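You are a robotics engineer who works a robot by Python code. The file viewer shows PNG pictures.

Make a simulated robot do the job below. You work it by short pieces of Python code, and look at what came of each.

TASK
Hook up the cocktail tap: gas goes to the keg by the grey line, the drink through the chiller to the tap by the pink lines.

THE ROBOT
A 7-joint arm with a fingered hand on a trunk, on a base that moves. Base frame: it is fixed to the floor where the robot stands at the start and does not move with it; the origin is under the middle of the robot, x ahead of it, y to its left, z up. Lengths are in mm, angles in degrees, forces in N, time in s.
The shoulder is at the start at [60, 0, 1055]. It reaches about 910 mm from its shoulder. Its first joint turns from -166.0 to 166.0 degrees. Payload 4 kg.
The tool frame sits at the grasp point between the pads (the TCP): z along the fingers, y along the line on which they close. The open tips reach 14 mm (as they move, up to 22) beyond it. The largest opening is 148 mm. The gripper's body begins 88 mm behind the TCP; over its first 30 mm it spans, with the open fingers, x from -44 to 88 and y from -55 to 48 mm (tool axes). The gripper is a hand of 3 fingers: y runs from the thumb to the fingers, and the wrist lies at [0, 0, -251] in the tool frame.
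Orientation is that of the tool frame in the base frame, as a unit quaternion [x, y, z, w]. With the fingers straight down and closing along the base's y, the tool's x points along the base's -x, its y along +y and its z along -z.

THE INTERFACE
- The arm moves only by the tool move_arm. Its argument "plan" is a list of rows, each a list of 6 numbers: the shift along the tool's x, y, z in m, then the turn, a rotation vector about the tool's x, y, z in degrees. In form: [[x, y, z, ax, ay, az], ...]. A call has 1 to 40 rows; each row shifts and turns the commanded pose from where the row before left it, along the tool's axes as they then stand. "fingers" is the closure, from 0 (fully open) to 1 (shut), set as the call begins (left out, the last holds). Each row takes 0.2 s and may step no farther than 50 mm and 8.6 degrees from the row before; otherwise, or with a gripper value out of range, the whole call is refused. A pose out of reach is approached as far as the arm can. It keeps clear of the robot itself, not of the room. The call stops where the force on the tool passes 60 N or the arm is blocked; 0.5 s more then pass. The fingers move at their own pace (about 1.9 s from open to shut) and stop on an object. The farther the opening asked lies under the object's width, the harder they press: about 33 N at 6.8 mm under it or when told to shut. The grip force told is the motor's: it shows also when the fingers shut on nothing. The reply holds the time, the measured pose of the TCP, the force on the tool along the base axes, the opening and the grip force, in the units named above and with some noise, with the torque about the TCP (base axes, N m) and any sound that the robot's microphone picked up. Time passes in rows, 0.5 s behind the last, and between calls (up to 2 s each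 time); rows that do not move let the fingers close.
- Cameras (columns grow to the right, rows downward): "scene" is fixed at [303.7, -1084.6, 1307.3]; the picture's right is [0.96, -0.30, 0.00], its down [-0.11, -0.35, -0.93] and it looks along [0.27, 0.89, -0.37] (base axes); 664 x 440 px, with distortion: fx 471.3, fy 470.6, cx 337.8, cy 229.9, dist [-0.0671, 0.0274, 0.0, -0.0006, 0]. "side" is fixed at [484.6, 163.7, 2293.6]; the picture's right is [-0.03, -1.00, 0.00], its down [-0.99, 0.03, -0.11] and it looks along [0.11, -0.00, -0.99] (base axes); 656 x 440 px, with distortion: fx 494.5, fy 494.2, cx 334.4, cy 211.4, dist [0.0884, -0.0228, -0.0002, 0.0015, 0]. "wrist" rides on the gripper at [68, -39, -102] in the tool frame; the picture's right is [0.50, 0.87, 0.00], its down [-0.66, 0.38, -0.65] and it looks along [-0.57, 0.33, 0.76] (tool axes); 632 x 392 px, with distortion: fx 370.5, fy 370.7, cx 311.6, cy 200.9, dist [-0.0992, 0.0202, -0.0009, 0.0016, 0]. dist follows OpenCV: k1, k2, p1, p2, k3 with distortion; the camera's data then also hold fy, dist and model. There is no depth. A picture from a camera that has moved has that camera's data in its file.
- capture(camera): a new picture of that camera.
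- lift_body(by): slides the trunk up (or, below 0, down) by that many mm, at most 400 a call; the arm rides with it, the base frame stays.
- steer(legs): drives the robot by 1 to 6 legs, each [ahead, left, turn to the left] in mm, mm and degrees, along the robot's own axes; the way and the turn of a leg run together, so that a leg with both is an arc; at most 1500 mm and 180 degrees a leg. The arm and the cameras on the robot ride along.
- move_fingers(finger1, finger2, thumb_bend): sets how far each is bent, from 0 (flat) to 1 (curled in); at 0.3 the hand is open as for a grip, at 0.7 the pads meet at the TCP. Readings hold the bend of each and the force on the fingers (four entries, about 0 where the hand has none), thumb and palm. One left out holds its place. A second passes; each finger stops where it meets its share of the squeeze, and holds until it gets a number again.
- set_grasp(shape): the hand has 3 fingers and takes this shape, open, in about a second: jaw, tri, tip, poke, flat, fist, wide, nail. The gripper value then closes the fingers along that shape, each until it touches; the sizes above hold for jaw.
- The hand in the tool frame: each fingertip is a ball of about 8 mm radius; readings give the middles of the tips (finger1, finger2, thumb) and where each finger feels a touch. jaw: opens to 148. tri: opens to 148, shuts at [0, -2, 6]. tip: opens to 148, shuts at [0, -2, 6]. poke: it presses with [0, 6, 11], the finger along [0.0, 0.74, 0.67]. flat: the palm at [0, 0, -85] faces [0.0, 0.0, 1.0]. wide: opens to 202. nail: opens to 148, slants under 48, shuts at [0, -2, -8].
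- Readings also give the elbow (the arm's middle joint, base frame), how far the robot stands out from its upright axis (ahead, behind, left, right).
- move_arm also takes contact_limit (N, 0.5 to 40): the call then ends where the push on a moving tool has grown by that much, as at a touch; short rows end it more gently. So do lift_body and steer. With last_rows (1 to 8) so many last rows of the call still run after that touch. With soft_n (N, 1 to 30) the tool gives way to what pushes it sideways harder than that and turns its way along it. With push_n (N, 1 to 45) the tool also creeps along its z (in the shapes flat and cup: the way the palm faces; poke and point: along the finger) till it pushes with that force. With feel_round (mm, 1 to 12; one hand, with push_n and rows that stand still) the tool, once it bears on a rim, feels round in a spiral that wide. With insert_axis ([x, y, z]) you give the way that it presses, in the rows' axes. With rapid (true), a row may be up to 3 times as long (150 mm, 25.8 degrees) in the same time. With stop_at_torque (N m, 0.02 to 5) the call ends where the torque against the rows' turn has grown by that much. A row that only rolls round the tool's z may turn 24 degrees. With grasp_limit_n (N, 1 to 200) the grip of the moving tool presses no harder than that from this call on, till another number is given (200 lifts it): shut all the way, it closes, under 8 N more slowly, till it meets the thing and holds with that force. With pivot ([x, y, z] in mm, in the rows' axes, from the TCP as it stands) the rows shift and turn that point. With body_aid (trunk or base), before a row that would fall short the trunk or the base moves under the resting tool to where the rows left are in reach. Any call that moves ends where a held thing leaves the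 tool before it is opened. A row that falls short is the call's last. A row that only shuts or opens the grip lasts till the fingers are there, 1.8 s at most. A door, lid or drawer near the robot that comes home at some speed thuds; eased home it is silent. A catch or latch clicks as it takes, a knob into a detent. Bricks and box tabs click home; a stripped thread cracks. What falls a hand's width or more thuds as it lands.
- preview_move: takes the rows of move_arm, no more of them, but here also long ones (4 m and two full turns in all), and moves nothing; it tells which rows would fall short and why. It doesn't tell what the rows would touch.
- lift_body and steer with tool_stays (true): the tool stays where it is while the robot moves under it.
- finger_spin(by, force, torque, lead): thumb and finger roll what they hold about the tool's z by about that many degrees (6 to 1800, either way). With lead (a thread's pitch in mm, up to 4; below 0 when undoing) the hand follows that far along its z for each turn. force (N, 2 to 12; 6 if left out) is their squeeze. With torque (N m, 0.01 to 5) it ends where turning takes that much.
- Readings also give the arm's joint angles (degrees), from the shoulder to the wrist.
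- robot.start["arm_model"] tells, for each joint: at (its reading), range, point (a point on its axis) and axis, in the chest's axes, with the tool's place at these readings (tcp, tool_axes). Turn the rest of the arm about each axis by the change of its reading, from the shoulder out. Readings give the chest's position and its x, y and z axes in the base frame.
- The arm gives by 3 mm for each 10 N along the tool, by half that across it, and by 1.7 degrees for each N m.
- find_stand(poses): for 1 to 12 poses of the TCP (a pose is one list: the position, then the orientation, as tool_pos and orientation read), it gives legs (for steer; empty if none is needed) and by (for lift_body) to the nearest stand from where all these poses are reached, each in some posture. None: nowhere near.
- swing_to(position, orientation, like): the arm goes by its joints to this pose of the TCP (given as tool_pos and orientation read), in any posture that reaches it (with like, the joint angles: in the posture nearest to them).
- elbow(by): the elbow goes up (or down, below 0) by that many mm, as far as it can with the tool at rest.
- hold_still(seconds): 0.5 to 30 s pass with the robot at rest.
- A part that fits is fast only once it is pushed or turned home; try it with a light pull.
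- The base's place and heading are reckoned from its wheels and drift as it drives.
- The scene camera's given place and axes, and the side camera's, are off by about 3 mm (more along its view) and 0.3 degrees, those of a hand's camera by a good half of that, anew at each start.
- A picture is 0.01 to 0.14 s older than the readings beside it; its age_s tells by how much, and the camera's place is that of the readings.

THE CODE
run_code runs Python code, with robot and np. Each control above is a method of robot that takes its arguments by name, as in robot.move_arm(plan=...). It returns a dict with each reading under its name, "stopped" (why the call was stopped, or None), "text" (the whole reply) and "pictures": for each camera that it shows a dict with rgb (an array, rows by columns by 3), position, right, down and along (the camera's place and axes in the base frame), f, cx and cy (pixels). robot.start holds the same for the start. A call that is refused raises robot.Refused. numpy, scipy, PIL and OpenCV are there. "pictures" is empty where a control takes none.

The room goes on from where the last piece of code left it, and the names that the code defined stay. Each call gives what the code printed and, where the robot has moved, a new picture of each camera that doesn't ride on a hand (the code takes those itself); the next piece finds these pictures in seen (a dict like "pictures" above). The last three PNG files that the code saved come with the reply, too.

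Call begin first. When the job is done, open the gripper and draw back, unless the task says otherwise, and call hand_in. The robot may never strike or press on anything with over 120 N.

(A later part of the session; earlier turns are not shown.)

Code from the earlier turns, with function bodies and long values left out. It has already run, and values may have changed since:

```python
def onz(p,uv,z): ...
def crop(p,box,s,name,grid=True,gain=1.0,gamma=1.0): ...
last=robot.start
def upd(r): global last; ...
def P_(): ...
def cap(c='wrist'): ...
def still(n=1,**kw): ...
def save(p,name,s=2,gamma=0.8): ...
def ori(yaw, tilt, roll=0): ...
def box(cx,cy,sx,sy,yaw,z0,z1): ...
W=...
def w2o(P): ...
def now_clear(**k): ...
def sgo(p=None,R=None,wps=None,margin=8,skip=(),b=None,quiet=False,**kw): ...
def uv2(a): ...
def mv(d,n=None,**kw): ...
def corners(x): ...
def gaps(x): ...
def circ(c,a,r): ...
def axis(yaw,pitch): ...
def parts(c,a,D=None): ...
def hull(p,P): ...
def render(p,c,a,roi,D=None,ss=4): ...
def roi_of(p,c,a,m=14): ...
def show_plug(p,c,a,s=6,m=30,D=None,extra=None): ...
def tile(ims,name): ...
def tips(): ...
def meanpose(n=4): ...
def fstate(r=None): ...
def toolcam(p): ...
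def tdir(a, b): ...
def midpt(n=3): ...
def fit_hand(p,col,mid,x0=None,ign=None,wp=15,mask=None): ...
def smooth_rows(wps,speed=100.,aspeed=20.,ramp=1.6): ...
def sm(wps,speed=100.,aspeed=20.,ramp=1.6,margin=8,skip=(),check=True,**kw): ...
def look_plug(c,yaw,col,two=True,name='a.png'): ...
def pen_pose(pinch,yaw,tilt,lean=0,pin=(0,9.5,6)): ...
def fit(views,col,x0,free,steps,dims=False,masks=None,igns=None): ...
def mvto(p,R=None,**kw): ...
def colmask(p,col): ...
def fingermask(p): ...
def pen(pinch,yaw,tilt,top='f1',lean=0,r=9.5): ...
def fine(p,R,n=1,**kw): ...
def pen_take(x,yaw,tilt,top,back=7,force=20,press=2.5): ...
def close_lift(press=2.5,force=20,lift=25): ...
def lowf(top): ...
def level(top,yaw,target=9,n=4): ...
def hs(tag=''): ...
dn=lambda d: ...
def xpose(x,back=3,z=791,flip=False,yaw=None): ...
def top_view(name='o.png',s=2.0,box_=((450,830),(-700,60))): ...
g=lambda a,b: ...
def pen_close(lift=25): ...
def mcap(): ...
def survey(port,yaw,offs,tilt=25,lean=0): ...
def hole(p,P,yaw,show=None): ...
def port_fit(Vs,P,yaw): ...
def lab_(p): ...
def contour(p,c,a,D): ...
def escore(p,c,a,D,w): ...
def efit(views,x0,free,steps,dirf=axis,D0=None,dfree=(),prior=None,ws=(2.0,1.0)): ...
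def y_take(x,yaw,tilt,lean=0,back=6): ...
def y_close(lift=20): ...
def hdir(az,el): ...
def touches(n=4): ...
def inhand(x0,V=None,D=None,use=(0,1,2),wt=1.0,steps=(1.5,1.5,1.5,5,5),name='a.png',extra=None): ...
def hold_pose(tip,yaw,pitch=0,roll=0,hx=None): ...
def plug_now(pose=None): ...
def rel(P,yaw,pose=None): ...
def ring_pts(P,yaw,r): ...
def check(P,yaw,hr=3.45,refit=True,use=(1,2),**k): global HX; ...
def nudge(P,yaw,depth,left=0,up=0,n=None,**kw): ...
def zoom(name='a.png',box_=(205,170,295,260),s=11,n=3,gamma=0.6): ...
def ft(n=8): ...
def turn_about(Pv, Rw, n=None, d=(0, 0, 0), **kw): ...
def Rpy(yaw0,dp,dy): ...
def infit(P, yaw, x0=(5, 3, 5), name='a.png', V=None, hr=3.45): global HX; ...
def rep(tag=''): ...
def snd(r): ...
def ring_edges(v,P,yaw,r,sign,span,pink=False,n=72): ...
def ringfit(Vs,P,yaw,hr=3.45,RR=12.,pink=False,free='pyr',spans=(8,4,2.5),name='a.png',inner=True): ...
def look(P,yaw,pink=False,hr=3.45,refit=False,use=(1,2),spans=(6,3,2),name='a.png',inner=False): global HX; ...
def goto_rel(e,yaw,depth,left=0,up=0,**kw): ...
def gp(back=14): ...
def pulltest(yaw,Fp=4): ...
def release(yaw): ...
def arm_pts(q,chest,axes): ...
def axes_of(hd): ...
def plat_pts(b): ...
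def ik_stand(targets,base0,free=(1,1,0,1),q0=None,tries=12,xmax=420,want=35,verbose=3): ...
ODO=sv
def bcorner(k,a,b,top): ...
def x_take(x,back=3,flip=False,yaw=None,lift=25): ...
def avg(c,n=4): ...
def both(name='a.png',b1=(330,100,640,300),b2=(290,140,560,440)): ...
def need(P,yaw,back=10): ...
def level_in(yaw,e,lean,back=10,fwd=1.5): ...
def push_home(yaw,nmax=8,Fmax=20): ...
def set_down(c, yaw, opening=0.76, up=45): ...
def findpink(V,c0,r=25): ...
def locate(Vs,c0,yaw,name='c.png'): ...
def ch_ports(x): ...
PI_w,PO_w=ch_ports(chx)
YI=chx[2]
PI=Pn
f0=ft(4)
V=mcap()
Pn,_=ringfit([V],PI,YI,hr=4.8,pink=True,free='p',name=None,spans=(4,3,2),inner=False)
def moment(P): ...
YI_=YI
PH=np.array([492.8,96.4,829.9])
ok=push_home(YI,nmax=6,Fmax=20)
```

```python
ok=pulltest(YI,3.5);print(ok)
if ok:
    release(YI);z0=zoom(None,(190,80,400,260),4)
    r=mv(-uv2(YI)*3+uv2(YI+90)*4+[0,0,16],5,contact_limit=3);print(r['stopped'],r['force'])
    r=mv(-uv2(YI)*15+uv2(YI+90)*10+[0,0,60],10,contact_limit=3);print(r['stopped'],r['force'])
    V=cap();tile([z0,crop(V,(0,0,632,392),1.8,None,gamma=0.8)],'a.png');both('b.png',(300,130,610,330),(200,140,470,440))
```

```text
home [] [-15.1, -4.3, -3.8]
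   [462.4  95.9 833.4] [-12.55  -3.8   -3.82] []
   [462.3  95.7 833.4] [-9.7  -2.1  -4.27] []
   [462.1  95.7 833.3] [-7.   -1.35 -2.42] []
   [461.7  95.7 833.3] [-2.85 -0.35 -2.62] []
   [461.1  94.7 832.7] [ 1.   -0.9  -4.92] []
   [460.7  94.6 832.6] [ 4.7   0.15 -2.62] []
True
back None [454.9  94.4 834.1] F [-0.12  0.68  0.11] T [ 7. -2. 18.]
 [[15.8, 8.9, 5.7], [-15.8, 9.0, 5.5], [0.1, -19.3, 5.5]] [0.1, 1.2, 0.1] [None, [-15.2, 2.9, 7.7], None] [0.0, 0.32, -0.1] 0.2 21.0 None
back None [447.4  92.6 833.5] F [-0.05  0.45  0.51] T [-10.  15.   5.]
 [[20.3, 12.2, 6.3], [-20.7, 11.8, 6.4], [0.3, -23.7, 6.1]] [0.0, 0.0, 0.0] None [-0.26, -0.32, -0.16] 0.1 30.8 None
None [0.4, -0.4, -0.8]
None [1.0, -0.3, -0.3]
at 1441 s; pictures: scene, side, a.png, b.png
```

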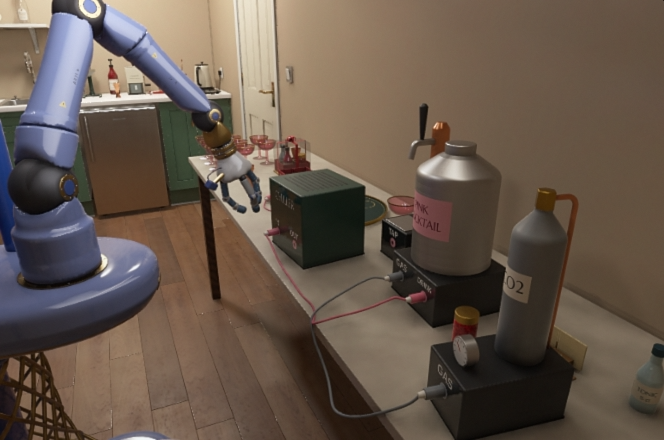

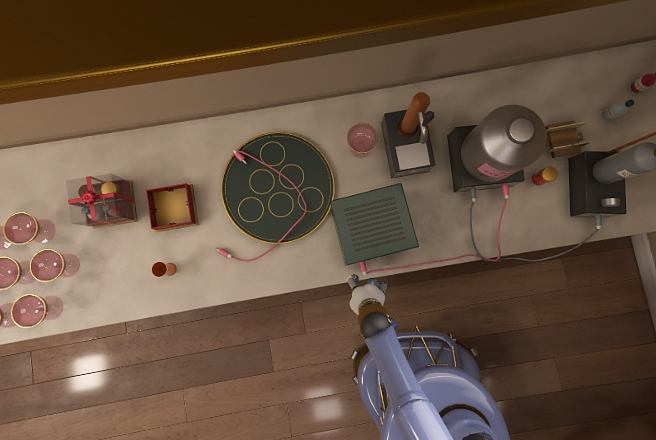

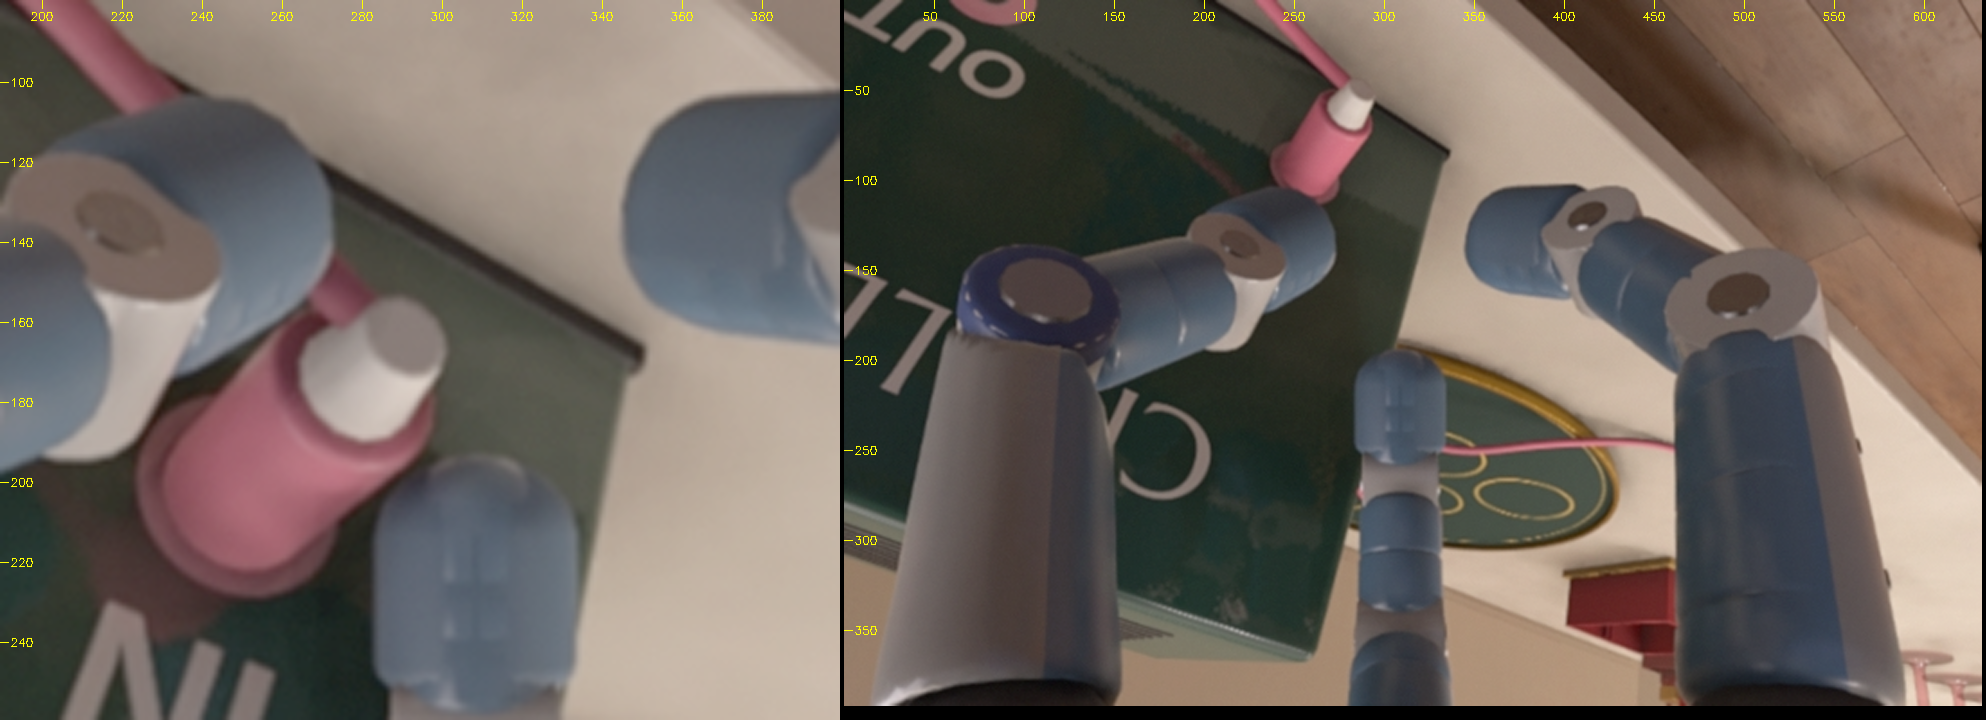

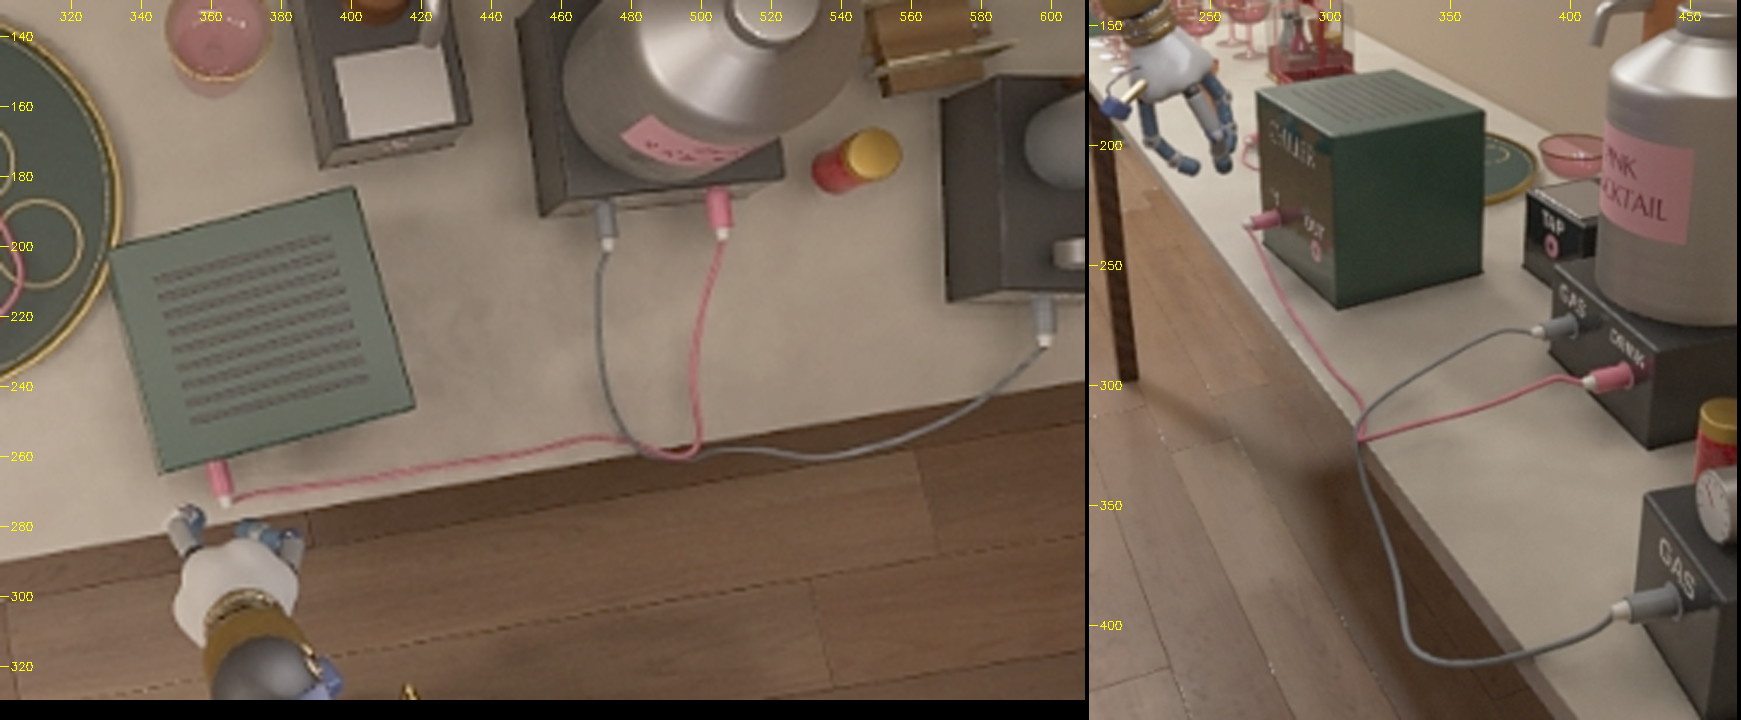

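```python
W['plugI']=box(*(PI_w-uv2(YI)*19.5)[:2],39,18,YI,821,839)
sgo([420,100,1030],ori(215,0,0),step=25,fingers=0.77)
r=upd(robot.steer(legs=[[30,340,0]]));print(r['stopped'],r['robot x, y, heading'],P_())
sd=cap('side');a1=onz(sd,(224,253),789.5);print(a1)
xa=np.r_[w2o(a1),58,0]
p,R=xpose(xa,0,flip=True,yaw=63)
sgo(p+[0,0,130],R,step=25);Vs=[mcap()];save(Vs[0],'a.png',1.5)
```

```text
at [ 420.   101.4 1029.1] q [-50.4, 21.9, -24.0, 92.2, 9.2, 68.0, -99.8] F [-0.3, 0.1, 0.1] path [(29, 'chiller', 'f2', 0.12), (77, 'plugI', 'thtip', 0.12)] now [(68, 'chiller', 'f2tip'), (177, 'plugI', 'thtip')]
None [-2.1, 192.5, 1.1] [ 444.2  444.1 1031. ]
[542.48 495.46 789.5 ]
at [529.4 506.7 926.4] q [-40.7, 45.2, -13.7, 70.8, 10.5, 65.2, -125.5] F [0.4, -1.1, -1.0] path [(114, 'jigger', 'f2', 1.0), (125, 'tray', 'thtip', 1.0)] now [(116, 'jigger', 'f2'), (123, 'tray', 'thtip')]
at 1449 s; pictures: scene, side, a.png
```

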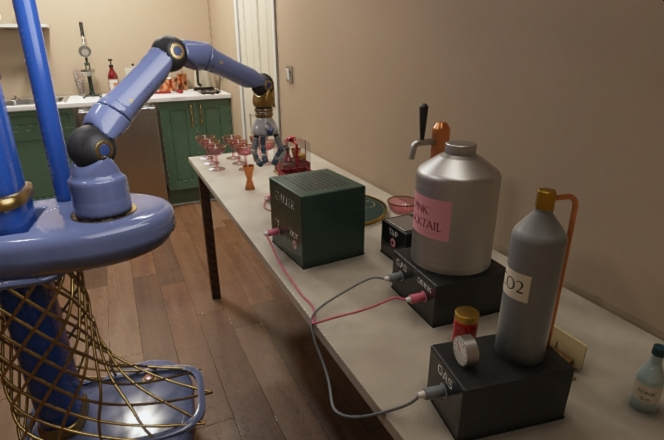

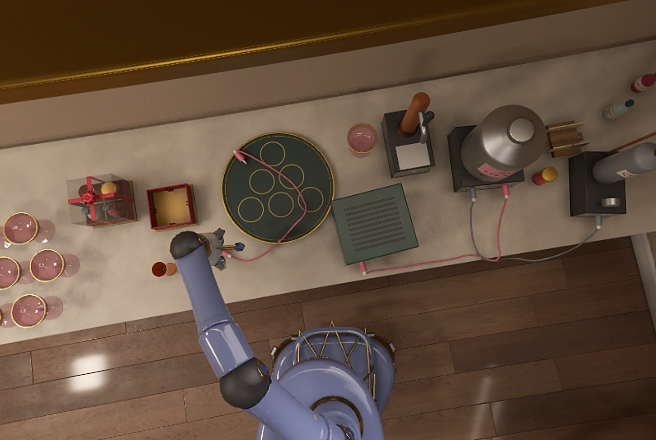

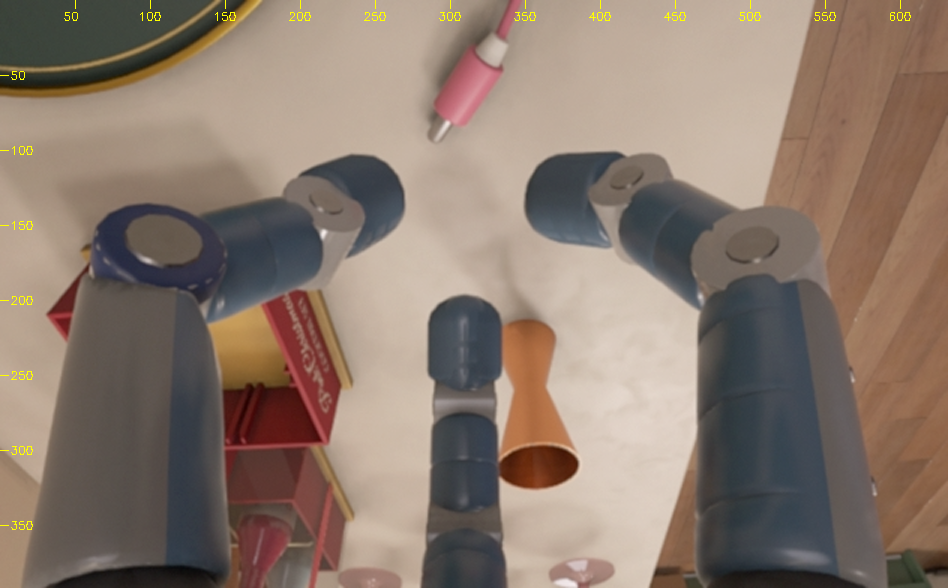

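```python
xa=locate(Vs,onz(Vs[0],(313,57),789.5),58)
ODO[0]=np.r_[(a1-xa[:3])[:2],0];print(ODO)
p,R=xpose(xa,0.3,flip=True,yaw=xa[3]+6)
sgo(p+[0,0,40],R,step=20)
V=mcap();xa=locate([V],xa[:3],xa[3])
if x_take(xa,0.3,True,xa[3]+6):
    HX=max((inhand(np.array([c_,-7,7.5,189,0.]),name=None,use=(1,2),steps=(2,1.5,1.5,5,5)) for c_ in (-10,)),key=lambda x:0)
    HX=inhand(HX,name='b.png',use=(1,2))
```

```text
plug [529.31 513.74 789.5   58.31   0.  ] 173.9
[array([ 13.17, -18.28,   0.  ]), 0.0]
at [525.1 516.9 838.1] q [-40.9, 52.7, -12.5, 73.5, 12.1, 55.2, -127.4] F [-0.5, -0.8, 0.4] path [(42, 'table', 'f1tip', 1.0), (62, 'tray', 'thtip', 1.0)] now [(43, 'table', 'thtip'), (62, 'tray', 'thtip')]
plug [528.8  515.38 789.5   57.77   0.  ] 163.3
[-40.7, 54.7, -11.9, 73.8, 12.2, 52.8, -126.9] [(49, 'tray', 'th'), (77, 'jigger', 'f2'), (93, 'redbox', 'f2'), (222, 'gift', 'f2')]
touch [[503.29 504.7  790.6 ]
 [521.62 543.05 790.85]
 [545.85 506.36 790.36]] [None, [-21.2, 11.3, 15.5], [0.4, -27.1, 14.6]] [-0.36  0.36 -1.  ] [(41, 'tray', 'th'), (76, 'jigger', 'f2'), (87, 'redbox', 'palm'), (221, 'gift', 'f2')]
shut [[8.9, 6.5, 2.5], [-8.1, 3.9, 0.7], [0.5, -17.0, 4.8]] [8.1, 7.7, 15.0] [[8.4, 1.5, 3.3], [-6.2, 0.7, 3.9], [-0.1, -15.7, 5.4]] [-0.07, 0.19, 0.82] 15.4 20.1 None
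wait [[10.1, 6.0, 3.1], [-6.4, 3.4, 1.5], [0.5, -17.0, 4.8]] [13.4, 8.6, 21.0] [[9.4, 1.4, 3.1], [-6.6, -1.8, 4.2], [0.2, -16.4, 5.1]] [0.0, 0.19, 0.05] 20.0 21.1 None
None
up [[8.8, 5.4, 3.3], [-7.1, 3.4, 1.6], [0.5, -17.0, 4.8]] [14.0, 9.5, 22.3] [[7.6, 0.9, 3.1], [-7.1, -0.7, 4.3], [0.2, -16.0, 5.1]] [0.08, 0.31, 0.0] 19.9 20.7 None
in hand [ -6.86 -10.02   7.14 201.99  -7.69] score 81.2 tip [-34.7  -21.26   3.09] touch s,r [(-17.5, 8.0), (-2.6, 9.3), (-4.0, 8.6)]
in hand [ -5.53 -10.61   8.67 205.49  -2.21] score 84.1 tip [-32.86 -23.64   7.5 ] touch s,r [(-17.0, 8.1), (-2.8, 9.9), (-2.1, 8.5)]
at 1469 s; pictures: scene, side, c.png, a.png, b.png
```

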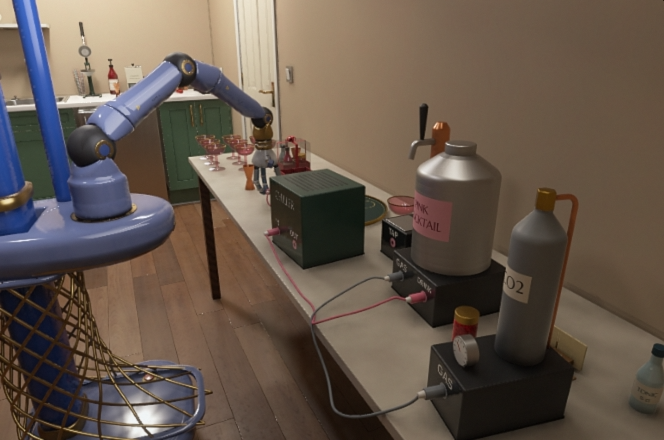

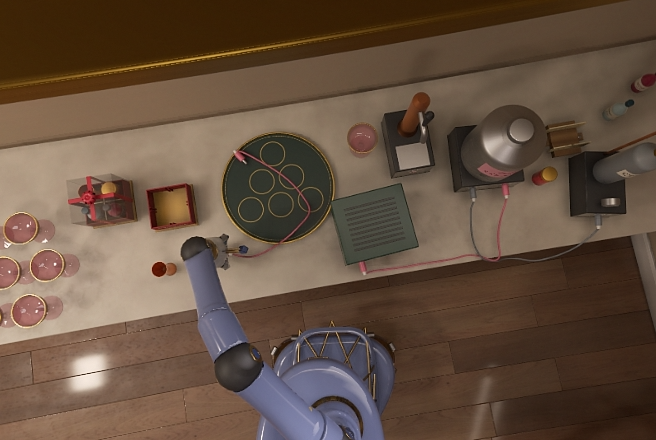

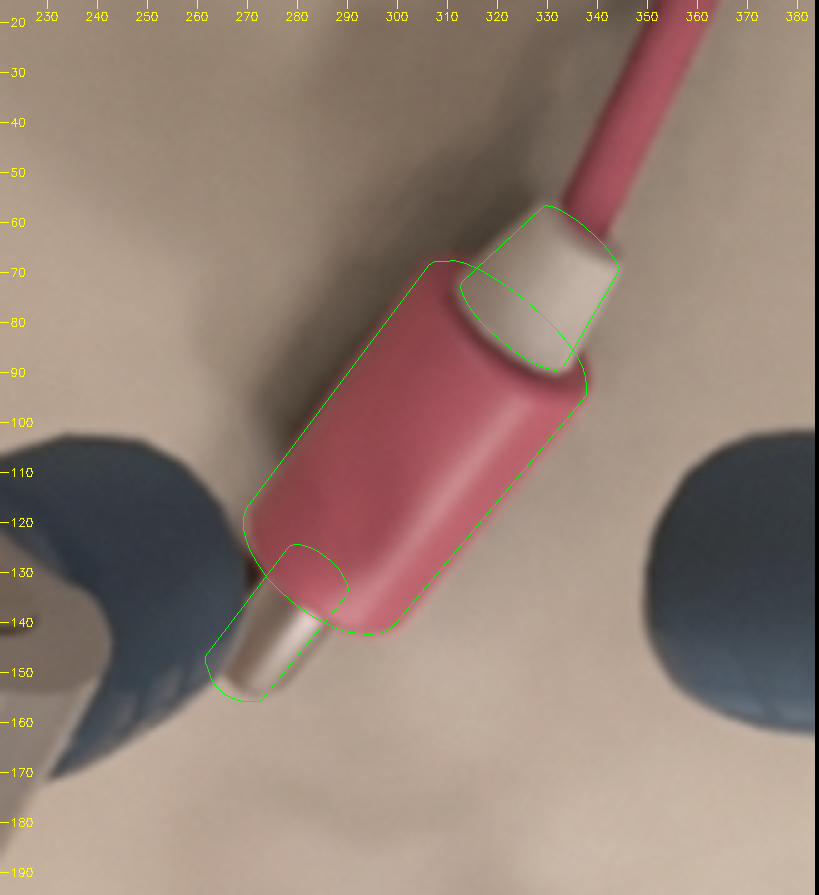

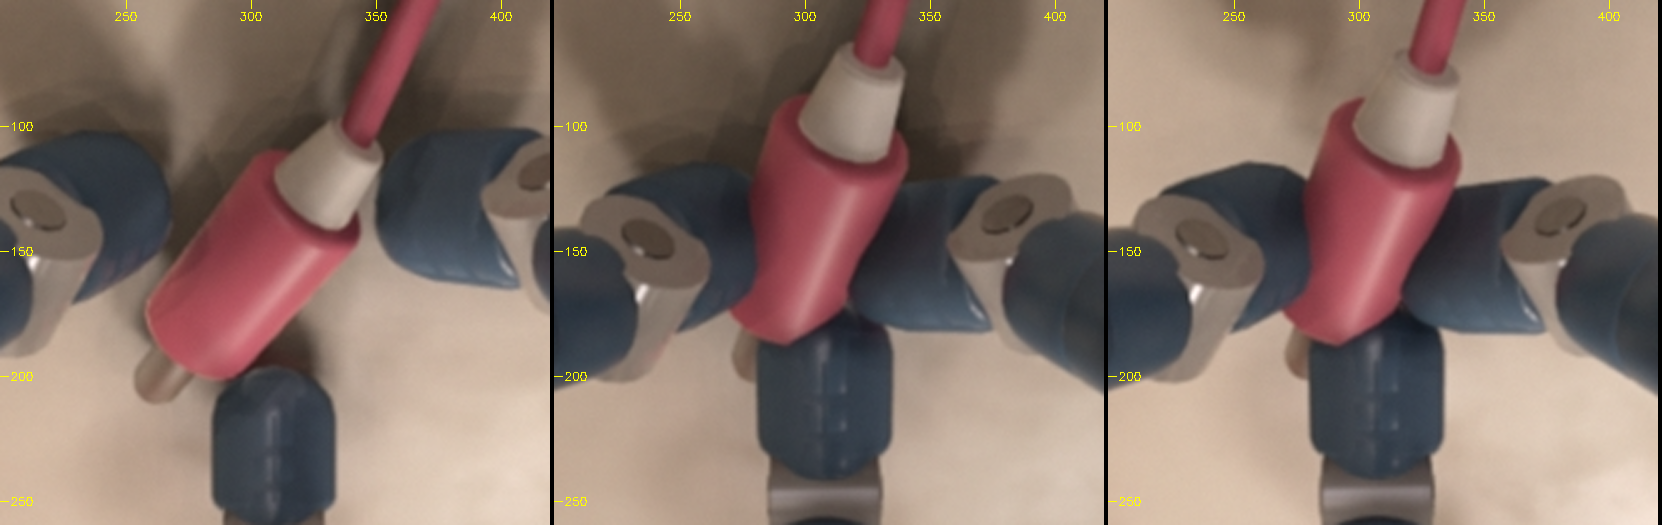

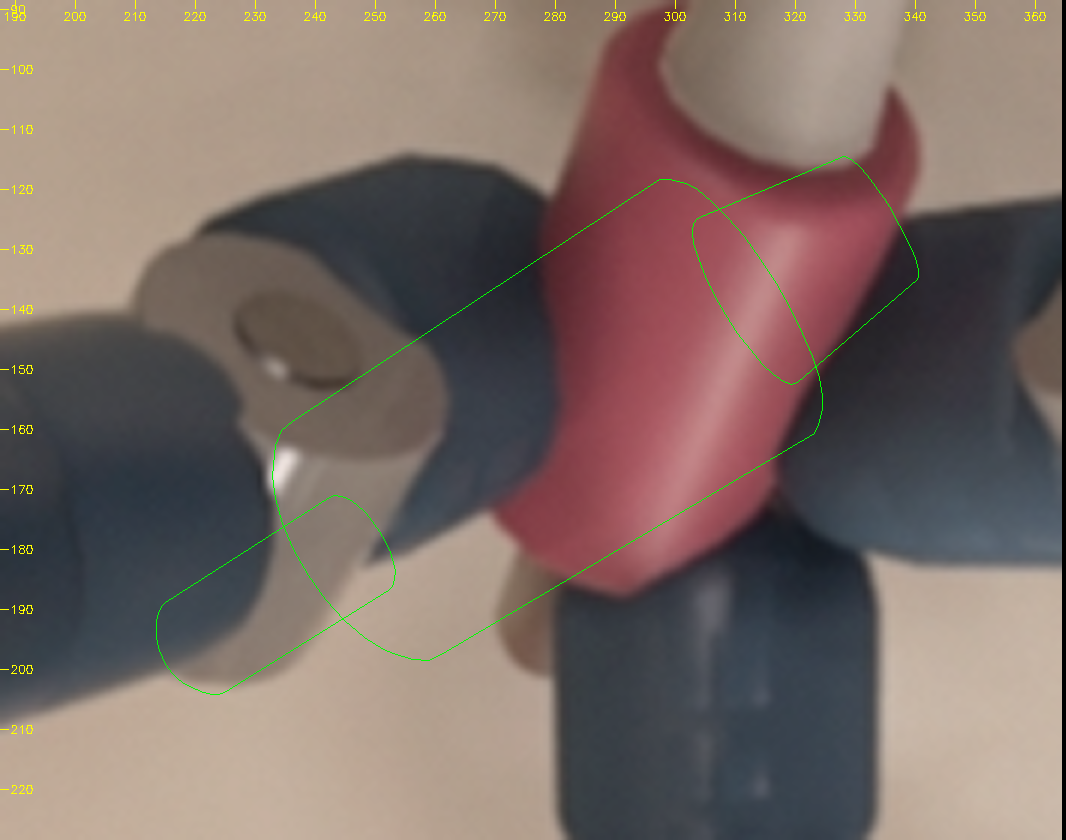

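```python
HX=inhand(np.array([9,-8,6,168,3.]),name=None,use=(0,2))
set_down(xa[:3],55,up=40)
V=mcap();xa=locate([V],xa[:3],55)
p,R=xpose(xa,2.5,flip=True,yaw=xa[3]+3)
sgo(p+[0,0,35],R,step=15,fingers=0.77)
V=mcap();xa=locate([V],xa[:3],xa[3])
def fit_inhand(name='b.png'):
    global HX
    V=cap();q=toolcam(V);best=None
    for c_,az in ((-18,186),(-13,190),(-8,192),(9,168)):
        x,_,s=efit([q],np.array([c_,-7,7,az,2.]),[0,1,2,3,4],(1.5,1,1,3,3),dirf=hdir)
        if best is None or s>best[1]: best=(x,s)
    HX=inhand(best[0],V,name=name,use=(1,2),steps=(1,1,1,3,3));return HX
if x_take(xa,2.5,True,xa[3]+3): fit_inhand()
```

```text
in hand [  7.04  -8.09   5.72 169.68  10.23] score 131.8 tip [-22.29  -2.74  11.11] touch s,r [(0.2, 9.9), (14.7, 5.7), (5.2, 9.4)]
at [527.1 525.  816.3] q [-42.5, 56.0, -14.6, 71.6, 15.3, 54.1, -108.7] path [(20, 'table', 'f1tip', 1.0), (55, 'tray', 'th', 0.12)] now [(21, 'table', 'thtip'), (56, 'tray', 'th')]
stopped in row 16: the force on the tool changed by as much as was asked; the commanded pose now lies on the row's line, as far along as the tool got [791.47 793.24 789.96]
None
plug [527.   513.42 789.5   54.51   0.  ] 154.8
at [522.6 513.8 832. ] q [-40.1, 52.3, -10.9, 74.9, 10.7, 53.9, -119.6] F [-0.5, 0.5, 0.4] path [(37, 'table', 'f1tip', 0.88), (58, 'tray', 'th', 1.0)] now [(37, 'table', 'f1tip'), (58, 'tray', 'th')]
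plug [528.84 513.69 789.5   53.05   0.  ] 154.8
[-39.8, 54.3, -10.6, 74.4, 11.0, 52.4, -118.7] [(48, 'tray', 'th'), (83, 'jigger', 'f2'), (88, 'redbox', 'f2'), (222, 'gift', 'f2')]
touch [[501.51 502.94 788.3 ]
 [525.29 539.73 788.45]
 [545.3  500.23 788.25]] [[21.6, 12.8, 14.2], [-22.0, 8.8, 15.4], None] [ 0.91 -0.29 -2.5 ] [(37, 'tray', 'th'), (81, 'jigger', 'f2'), (85, 'redbox', 'f2'), (220, 'gift', 'f2')]
shut [[7.1, 4.4, 6.7], [-8.1, 4.4, 7.0], [0.3, -19.7, 6.7]] [2.8, 0.0, 0.3] [[4.0, 3.5, 11.5], None, None] [0.02, 0.04, 0.73] 7.3 8.9 None
wait [[5.0, -0.2, 4.6], [-5.2, 0.2, 4.2], [0.0, -10.0, 3.9]] [0.3, 0.3, 0.0] [[18.7, 0.0, -12.2], None, None] [-0.16, -0.08, 0.41] 20.0 6.6 None
None
up [[6.2, 2.7, 7.5], [-5.9, 2.8, 6.6], [-0.4, -6.7, 5.5]] [0.0, 0.0, 0.1] None [0.28, 0.28, -0.1] 9.1 0.2 None
in hand [  4.81  -2.07   5.84 164.35  -5.85] score 94.0 tip [-24.22   6.06   2.76] touch s,r [None, None, None]
at 1501 s; pictures: scene, side, c.png, a.png, b.png
```

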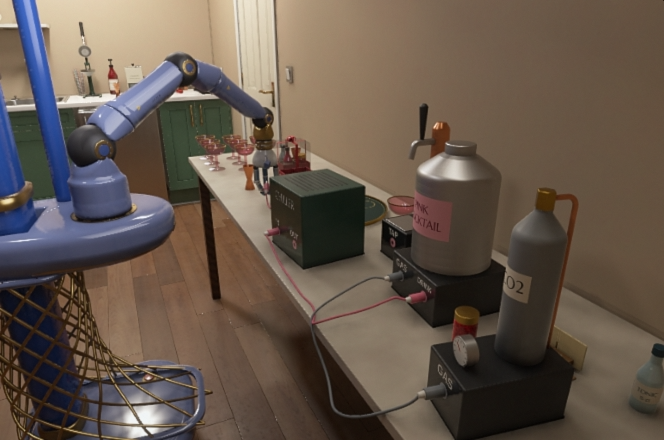

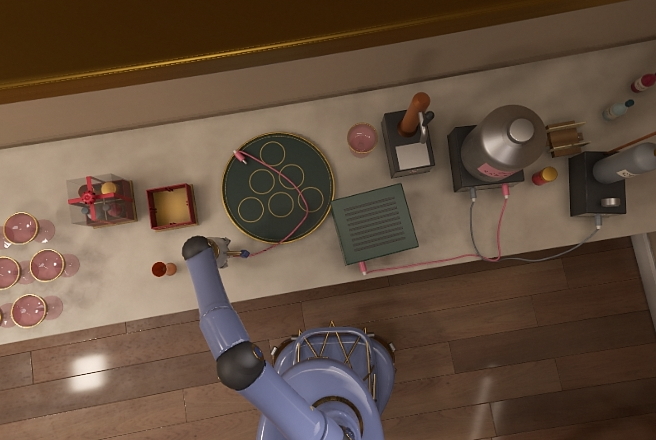

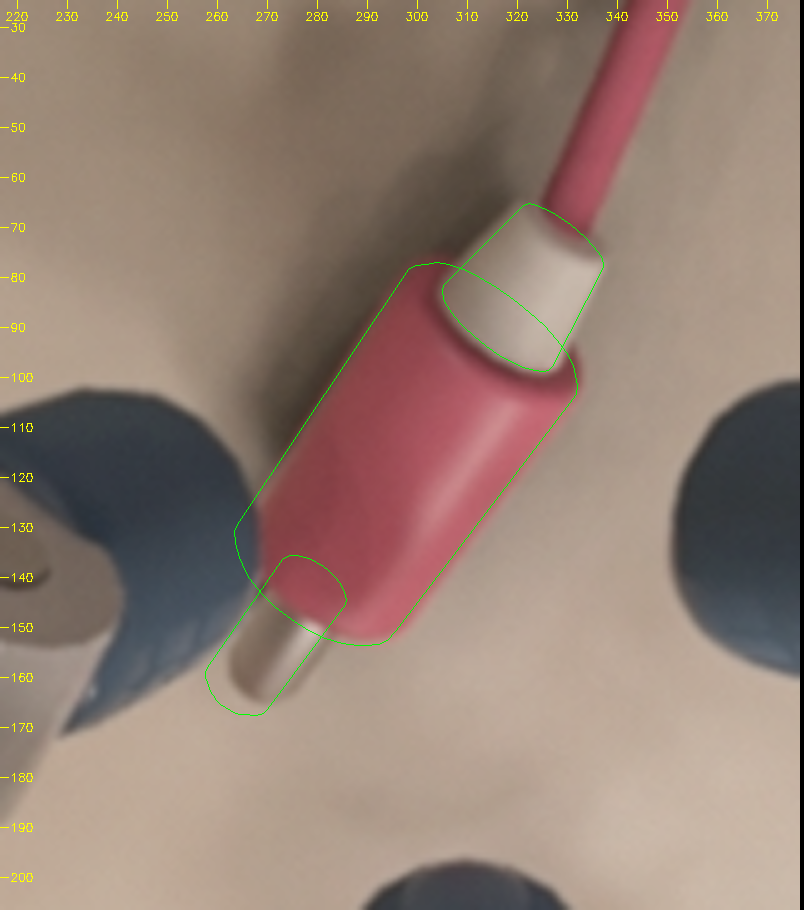

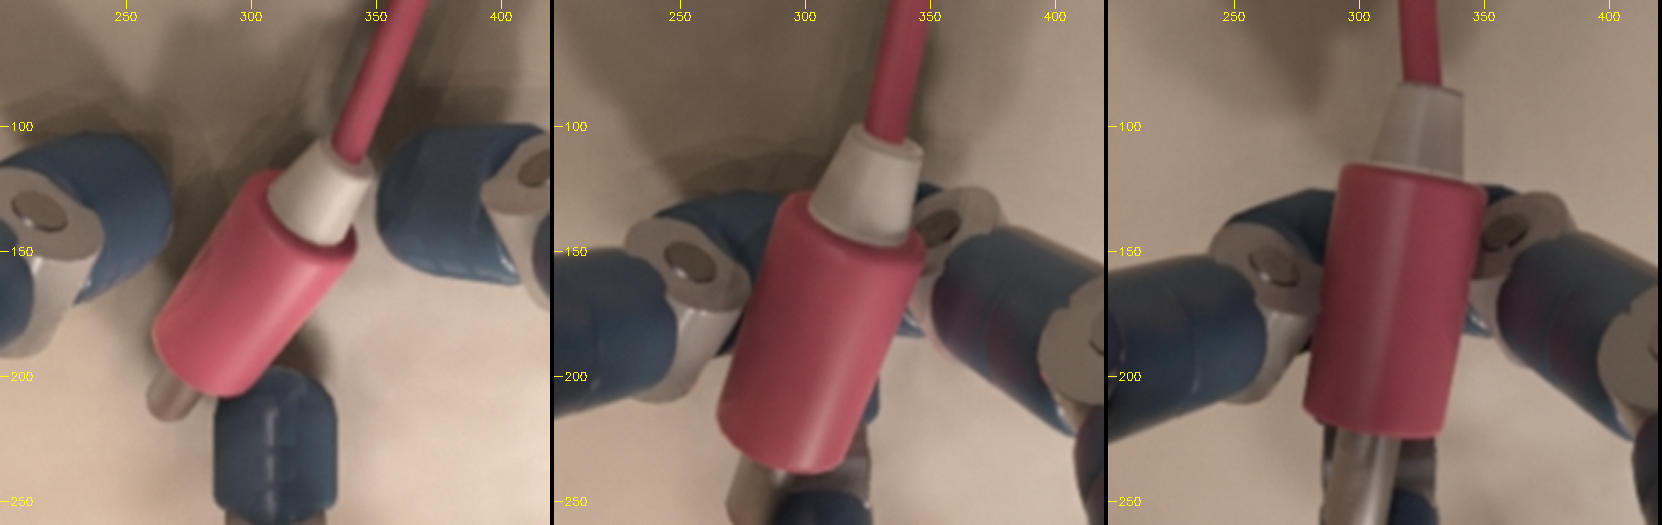

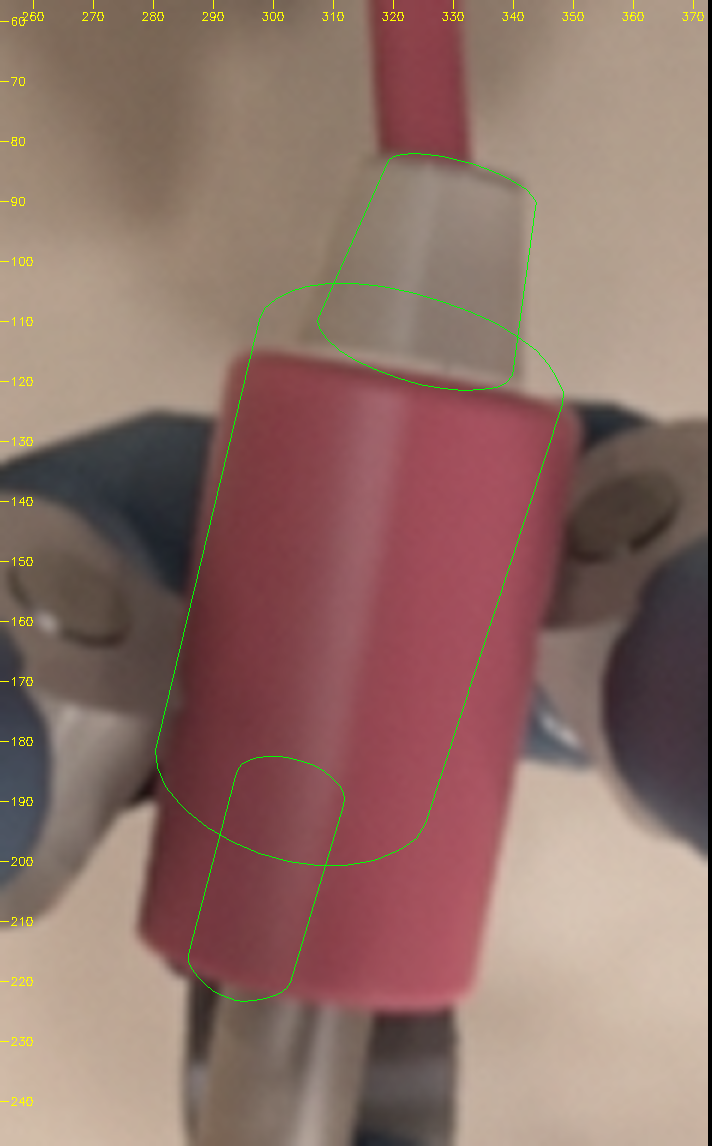

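```python
r=mv([0,0,-24],14,contact_limit=3);print(r['stopped'],tips()[:,2]);mv([0,0,1.0],1)
for f_ in (0.92,0.86,0.8,0.74): still(3,fingers=f_)
z0=zoom(None,(200,50,420,260),3)
r=mv([0,0,40],10,contact_limit=4);print(r['stopped'])
V=mcap();xa=locate([V],xa[:3],xa[3]-10);tile([z0],'a.png')
```

```text
None [789.82 790.69 790.89]
None
plug [527.79 507.36 789.5   65.66   0.  ] 162.4
at 1512 s; pictures: scene, side, c.png, a.png
```

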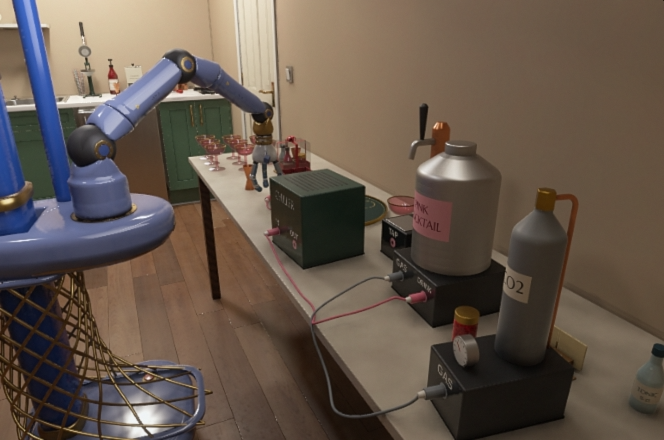

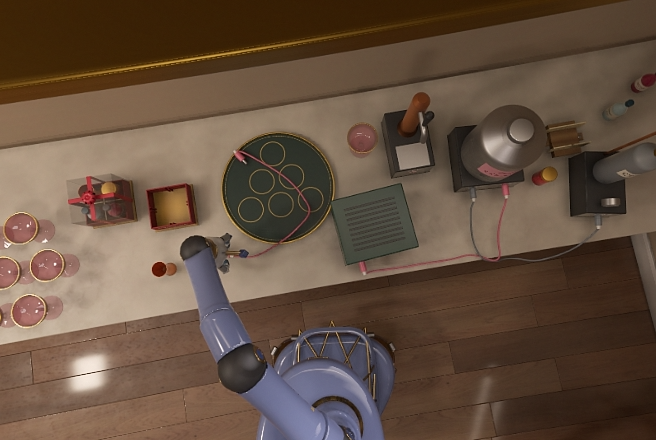

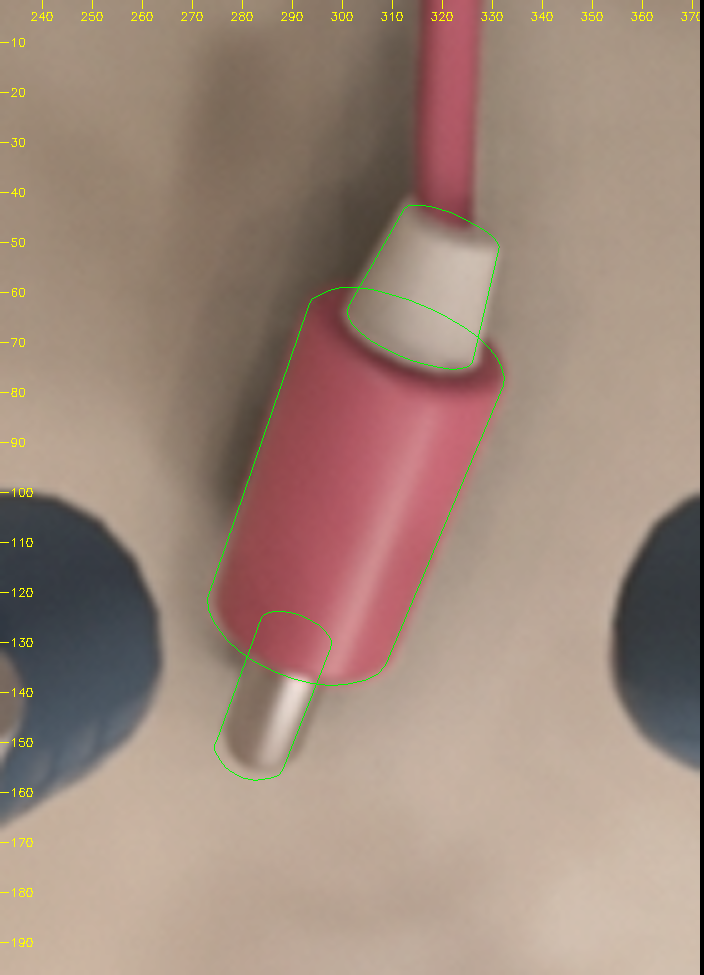

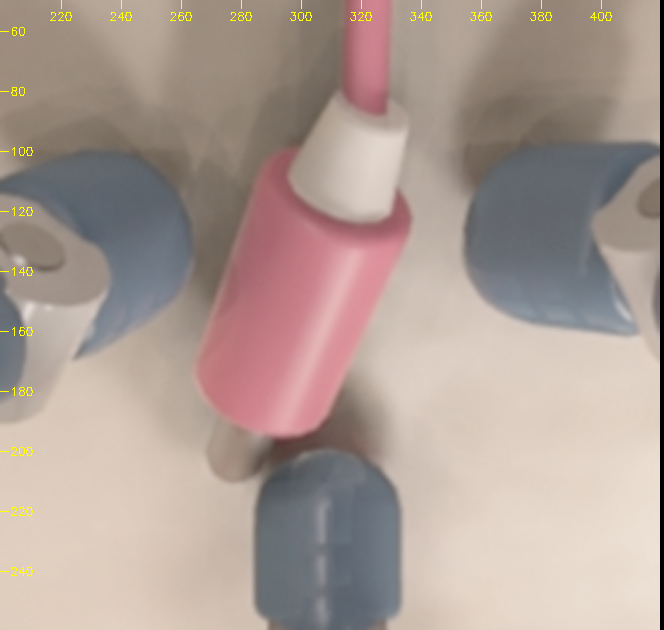

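```python
def x_take(x,back=3,flip=False,yaw=None,lift=25,rise=1.0,zmax=793,z=791):
    p,R=xpose(x,back,z=z,flip=flip,yaw=yaw)
    fine(p+[0,0,18],R,2,contact_limit=5);print(last['joint angles'],now_clear(skip=('table',)))
    r=mv([0,0,-26],17,contact_limit=3);print('touch',tips(),r.get('touch'),P_()-p)
    if tips()[:,2].min()>zmax: save(cap(),'a.png');print('stopped high');return False
    mv([0,0,rise],1);Va=cap()
    r=still(10,fingers=1.0,grasp_limit_n=20);hs('shut');still(5);hs('wait');Vb=cap()
    r=mv([0,0,lift],8);print(r['stopped']);still(3);hs('up');Vc=cap()
    tile([crop(v,(200,50,420,260),2.5,None) for v in (Va,Vb,Vc)],'a.png');return True
p,R=xpose(xa,2.5,flip=True,yaw=xa[3]+4)
sgo(p+[0,0,35],R,step=15,fingers=0.77)
V=mcap();xa=locate([V],xa[:3],xa[3])
if x_take(xa,2.5,True,xa[3]+4): fit_inhand()
```

```text
at [520.2 507.  832.2] q [-37.0, 51.0, -6.1, 76.9, 5.7, 52.2, -129.2] F [0.9, -0.3, 0.4] path [(37, 'table', 'f1tip', 1.0), (55, 'tray', 'thtip', 0.88)] now [(37, 'table', 'f2tip'), (58, 'tray', 'th')]
plug [526.82 508.2  789.5   66.95   0.  ] 156.3
[-36.9, 53.0, -6.4, 76.2, 6.6, 51.5, -131.3] [(48, 'tray', 'th'), (85, 'jigger', 'f2'), (99, 'redbox', 'th'), (233, 'chiller', 'cam')]
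touch [[501.14 491.82 789.75]
 [515.96 531.99 789.83]
 [543.12 499.43 789.72]] [None, None, [-1.8, -27.4, 14.7]] [-1.22  0.27 -1.8 ]
shut [[9.3, 5.6, 1.9], [-7.5, 5.8, 1.7], [-0.1, -20.1, 6.0]] [13.3, 12.7, 23.4] [[6.5, 2.3, 2.9], [-5.7, 1.8, 1.6], [-1.2, -15.0, 5.1]] [0.13, 0.01, 0.09] 19.9 21.4 None
wait [[9.3, 5.6, 1.9], [-7.5, 5.8, 1.7], [-0.1, -20.1, 6.0]] [13.7, 12.7, 24.0] [[7.7, 1.6, 1.6], [-6.6, 1.8, 3.3], [-1.6, -14.7, 5.2]] [0.04, 0.18, -0.3] 20.5 20.9 None
None
up [[9.0, 6.9, 2.4], [-7.5, 5.8, 1.7], [-0.1, -20.1, 6.0]] [13.1, 13.2, 24.4] [[6.4, 1.8, 2.4], [-6.9, 1.0, 2.4], [-0.9, -15.0, 4.8]] [-0.1, -0.23, -0.14] 20.0 21.2 None
in hand [-10.64  -8.16   6.61 192.42   7.92] score 148.2 tip [-39.95 -14.61  10.78] touch s,r [(-19.7, 7.0), (-7.0, 8.4), (-8.2, 8.8)]
at 1530 s; pictures: scene, side, c.png, a.png, b.png
```

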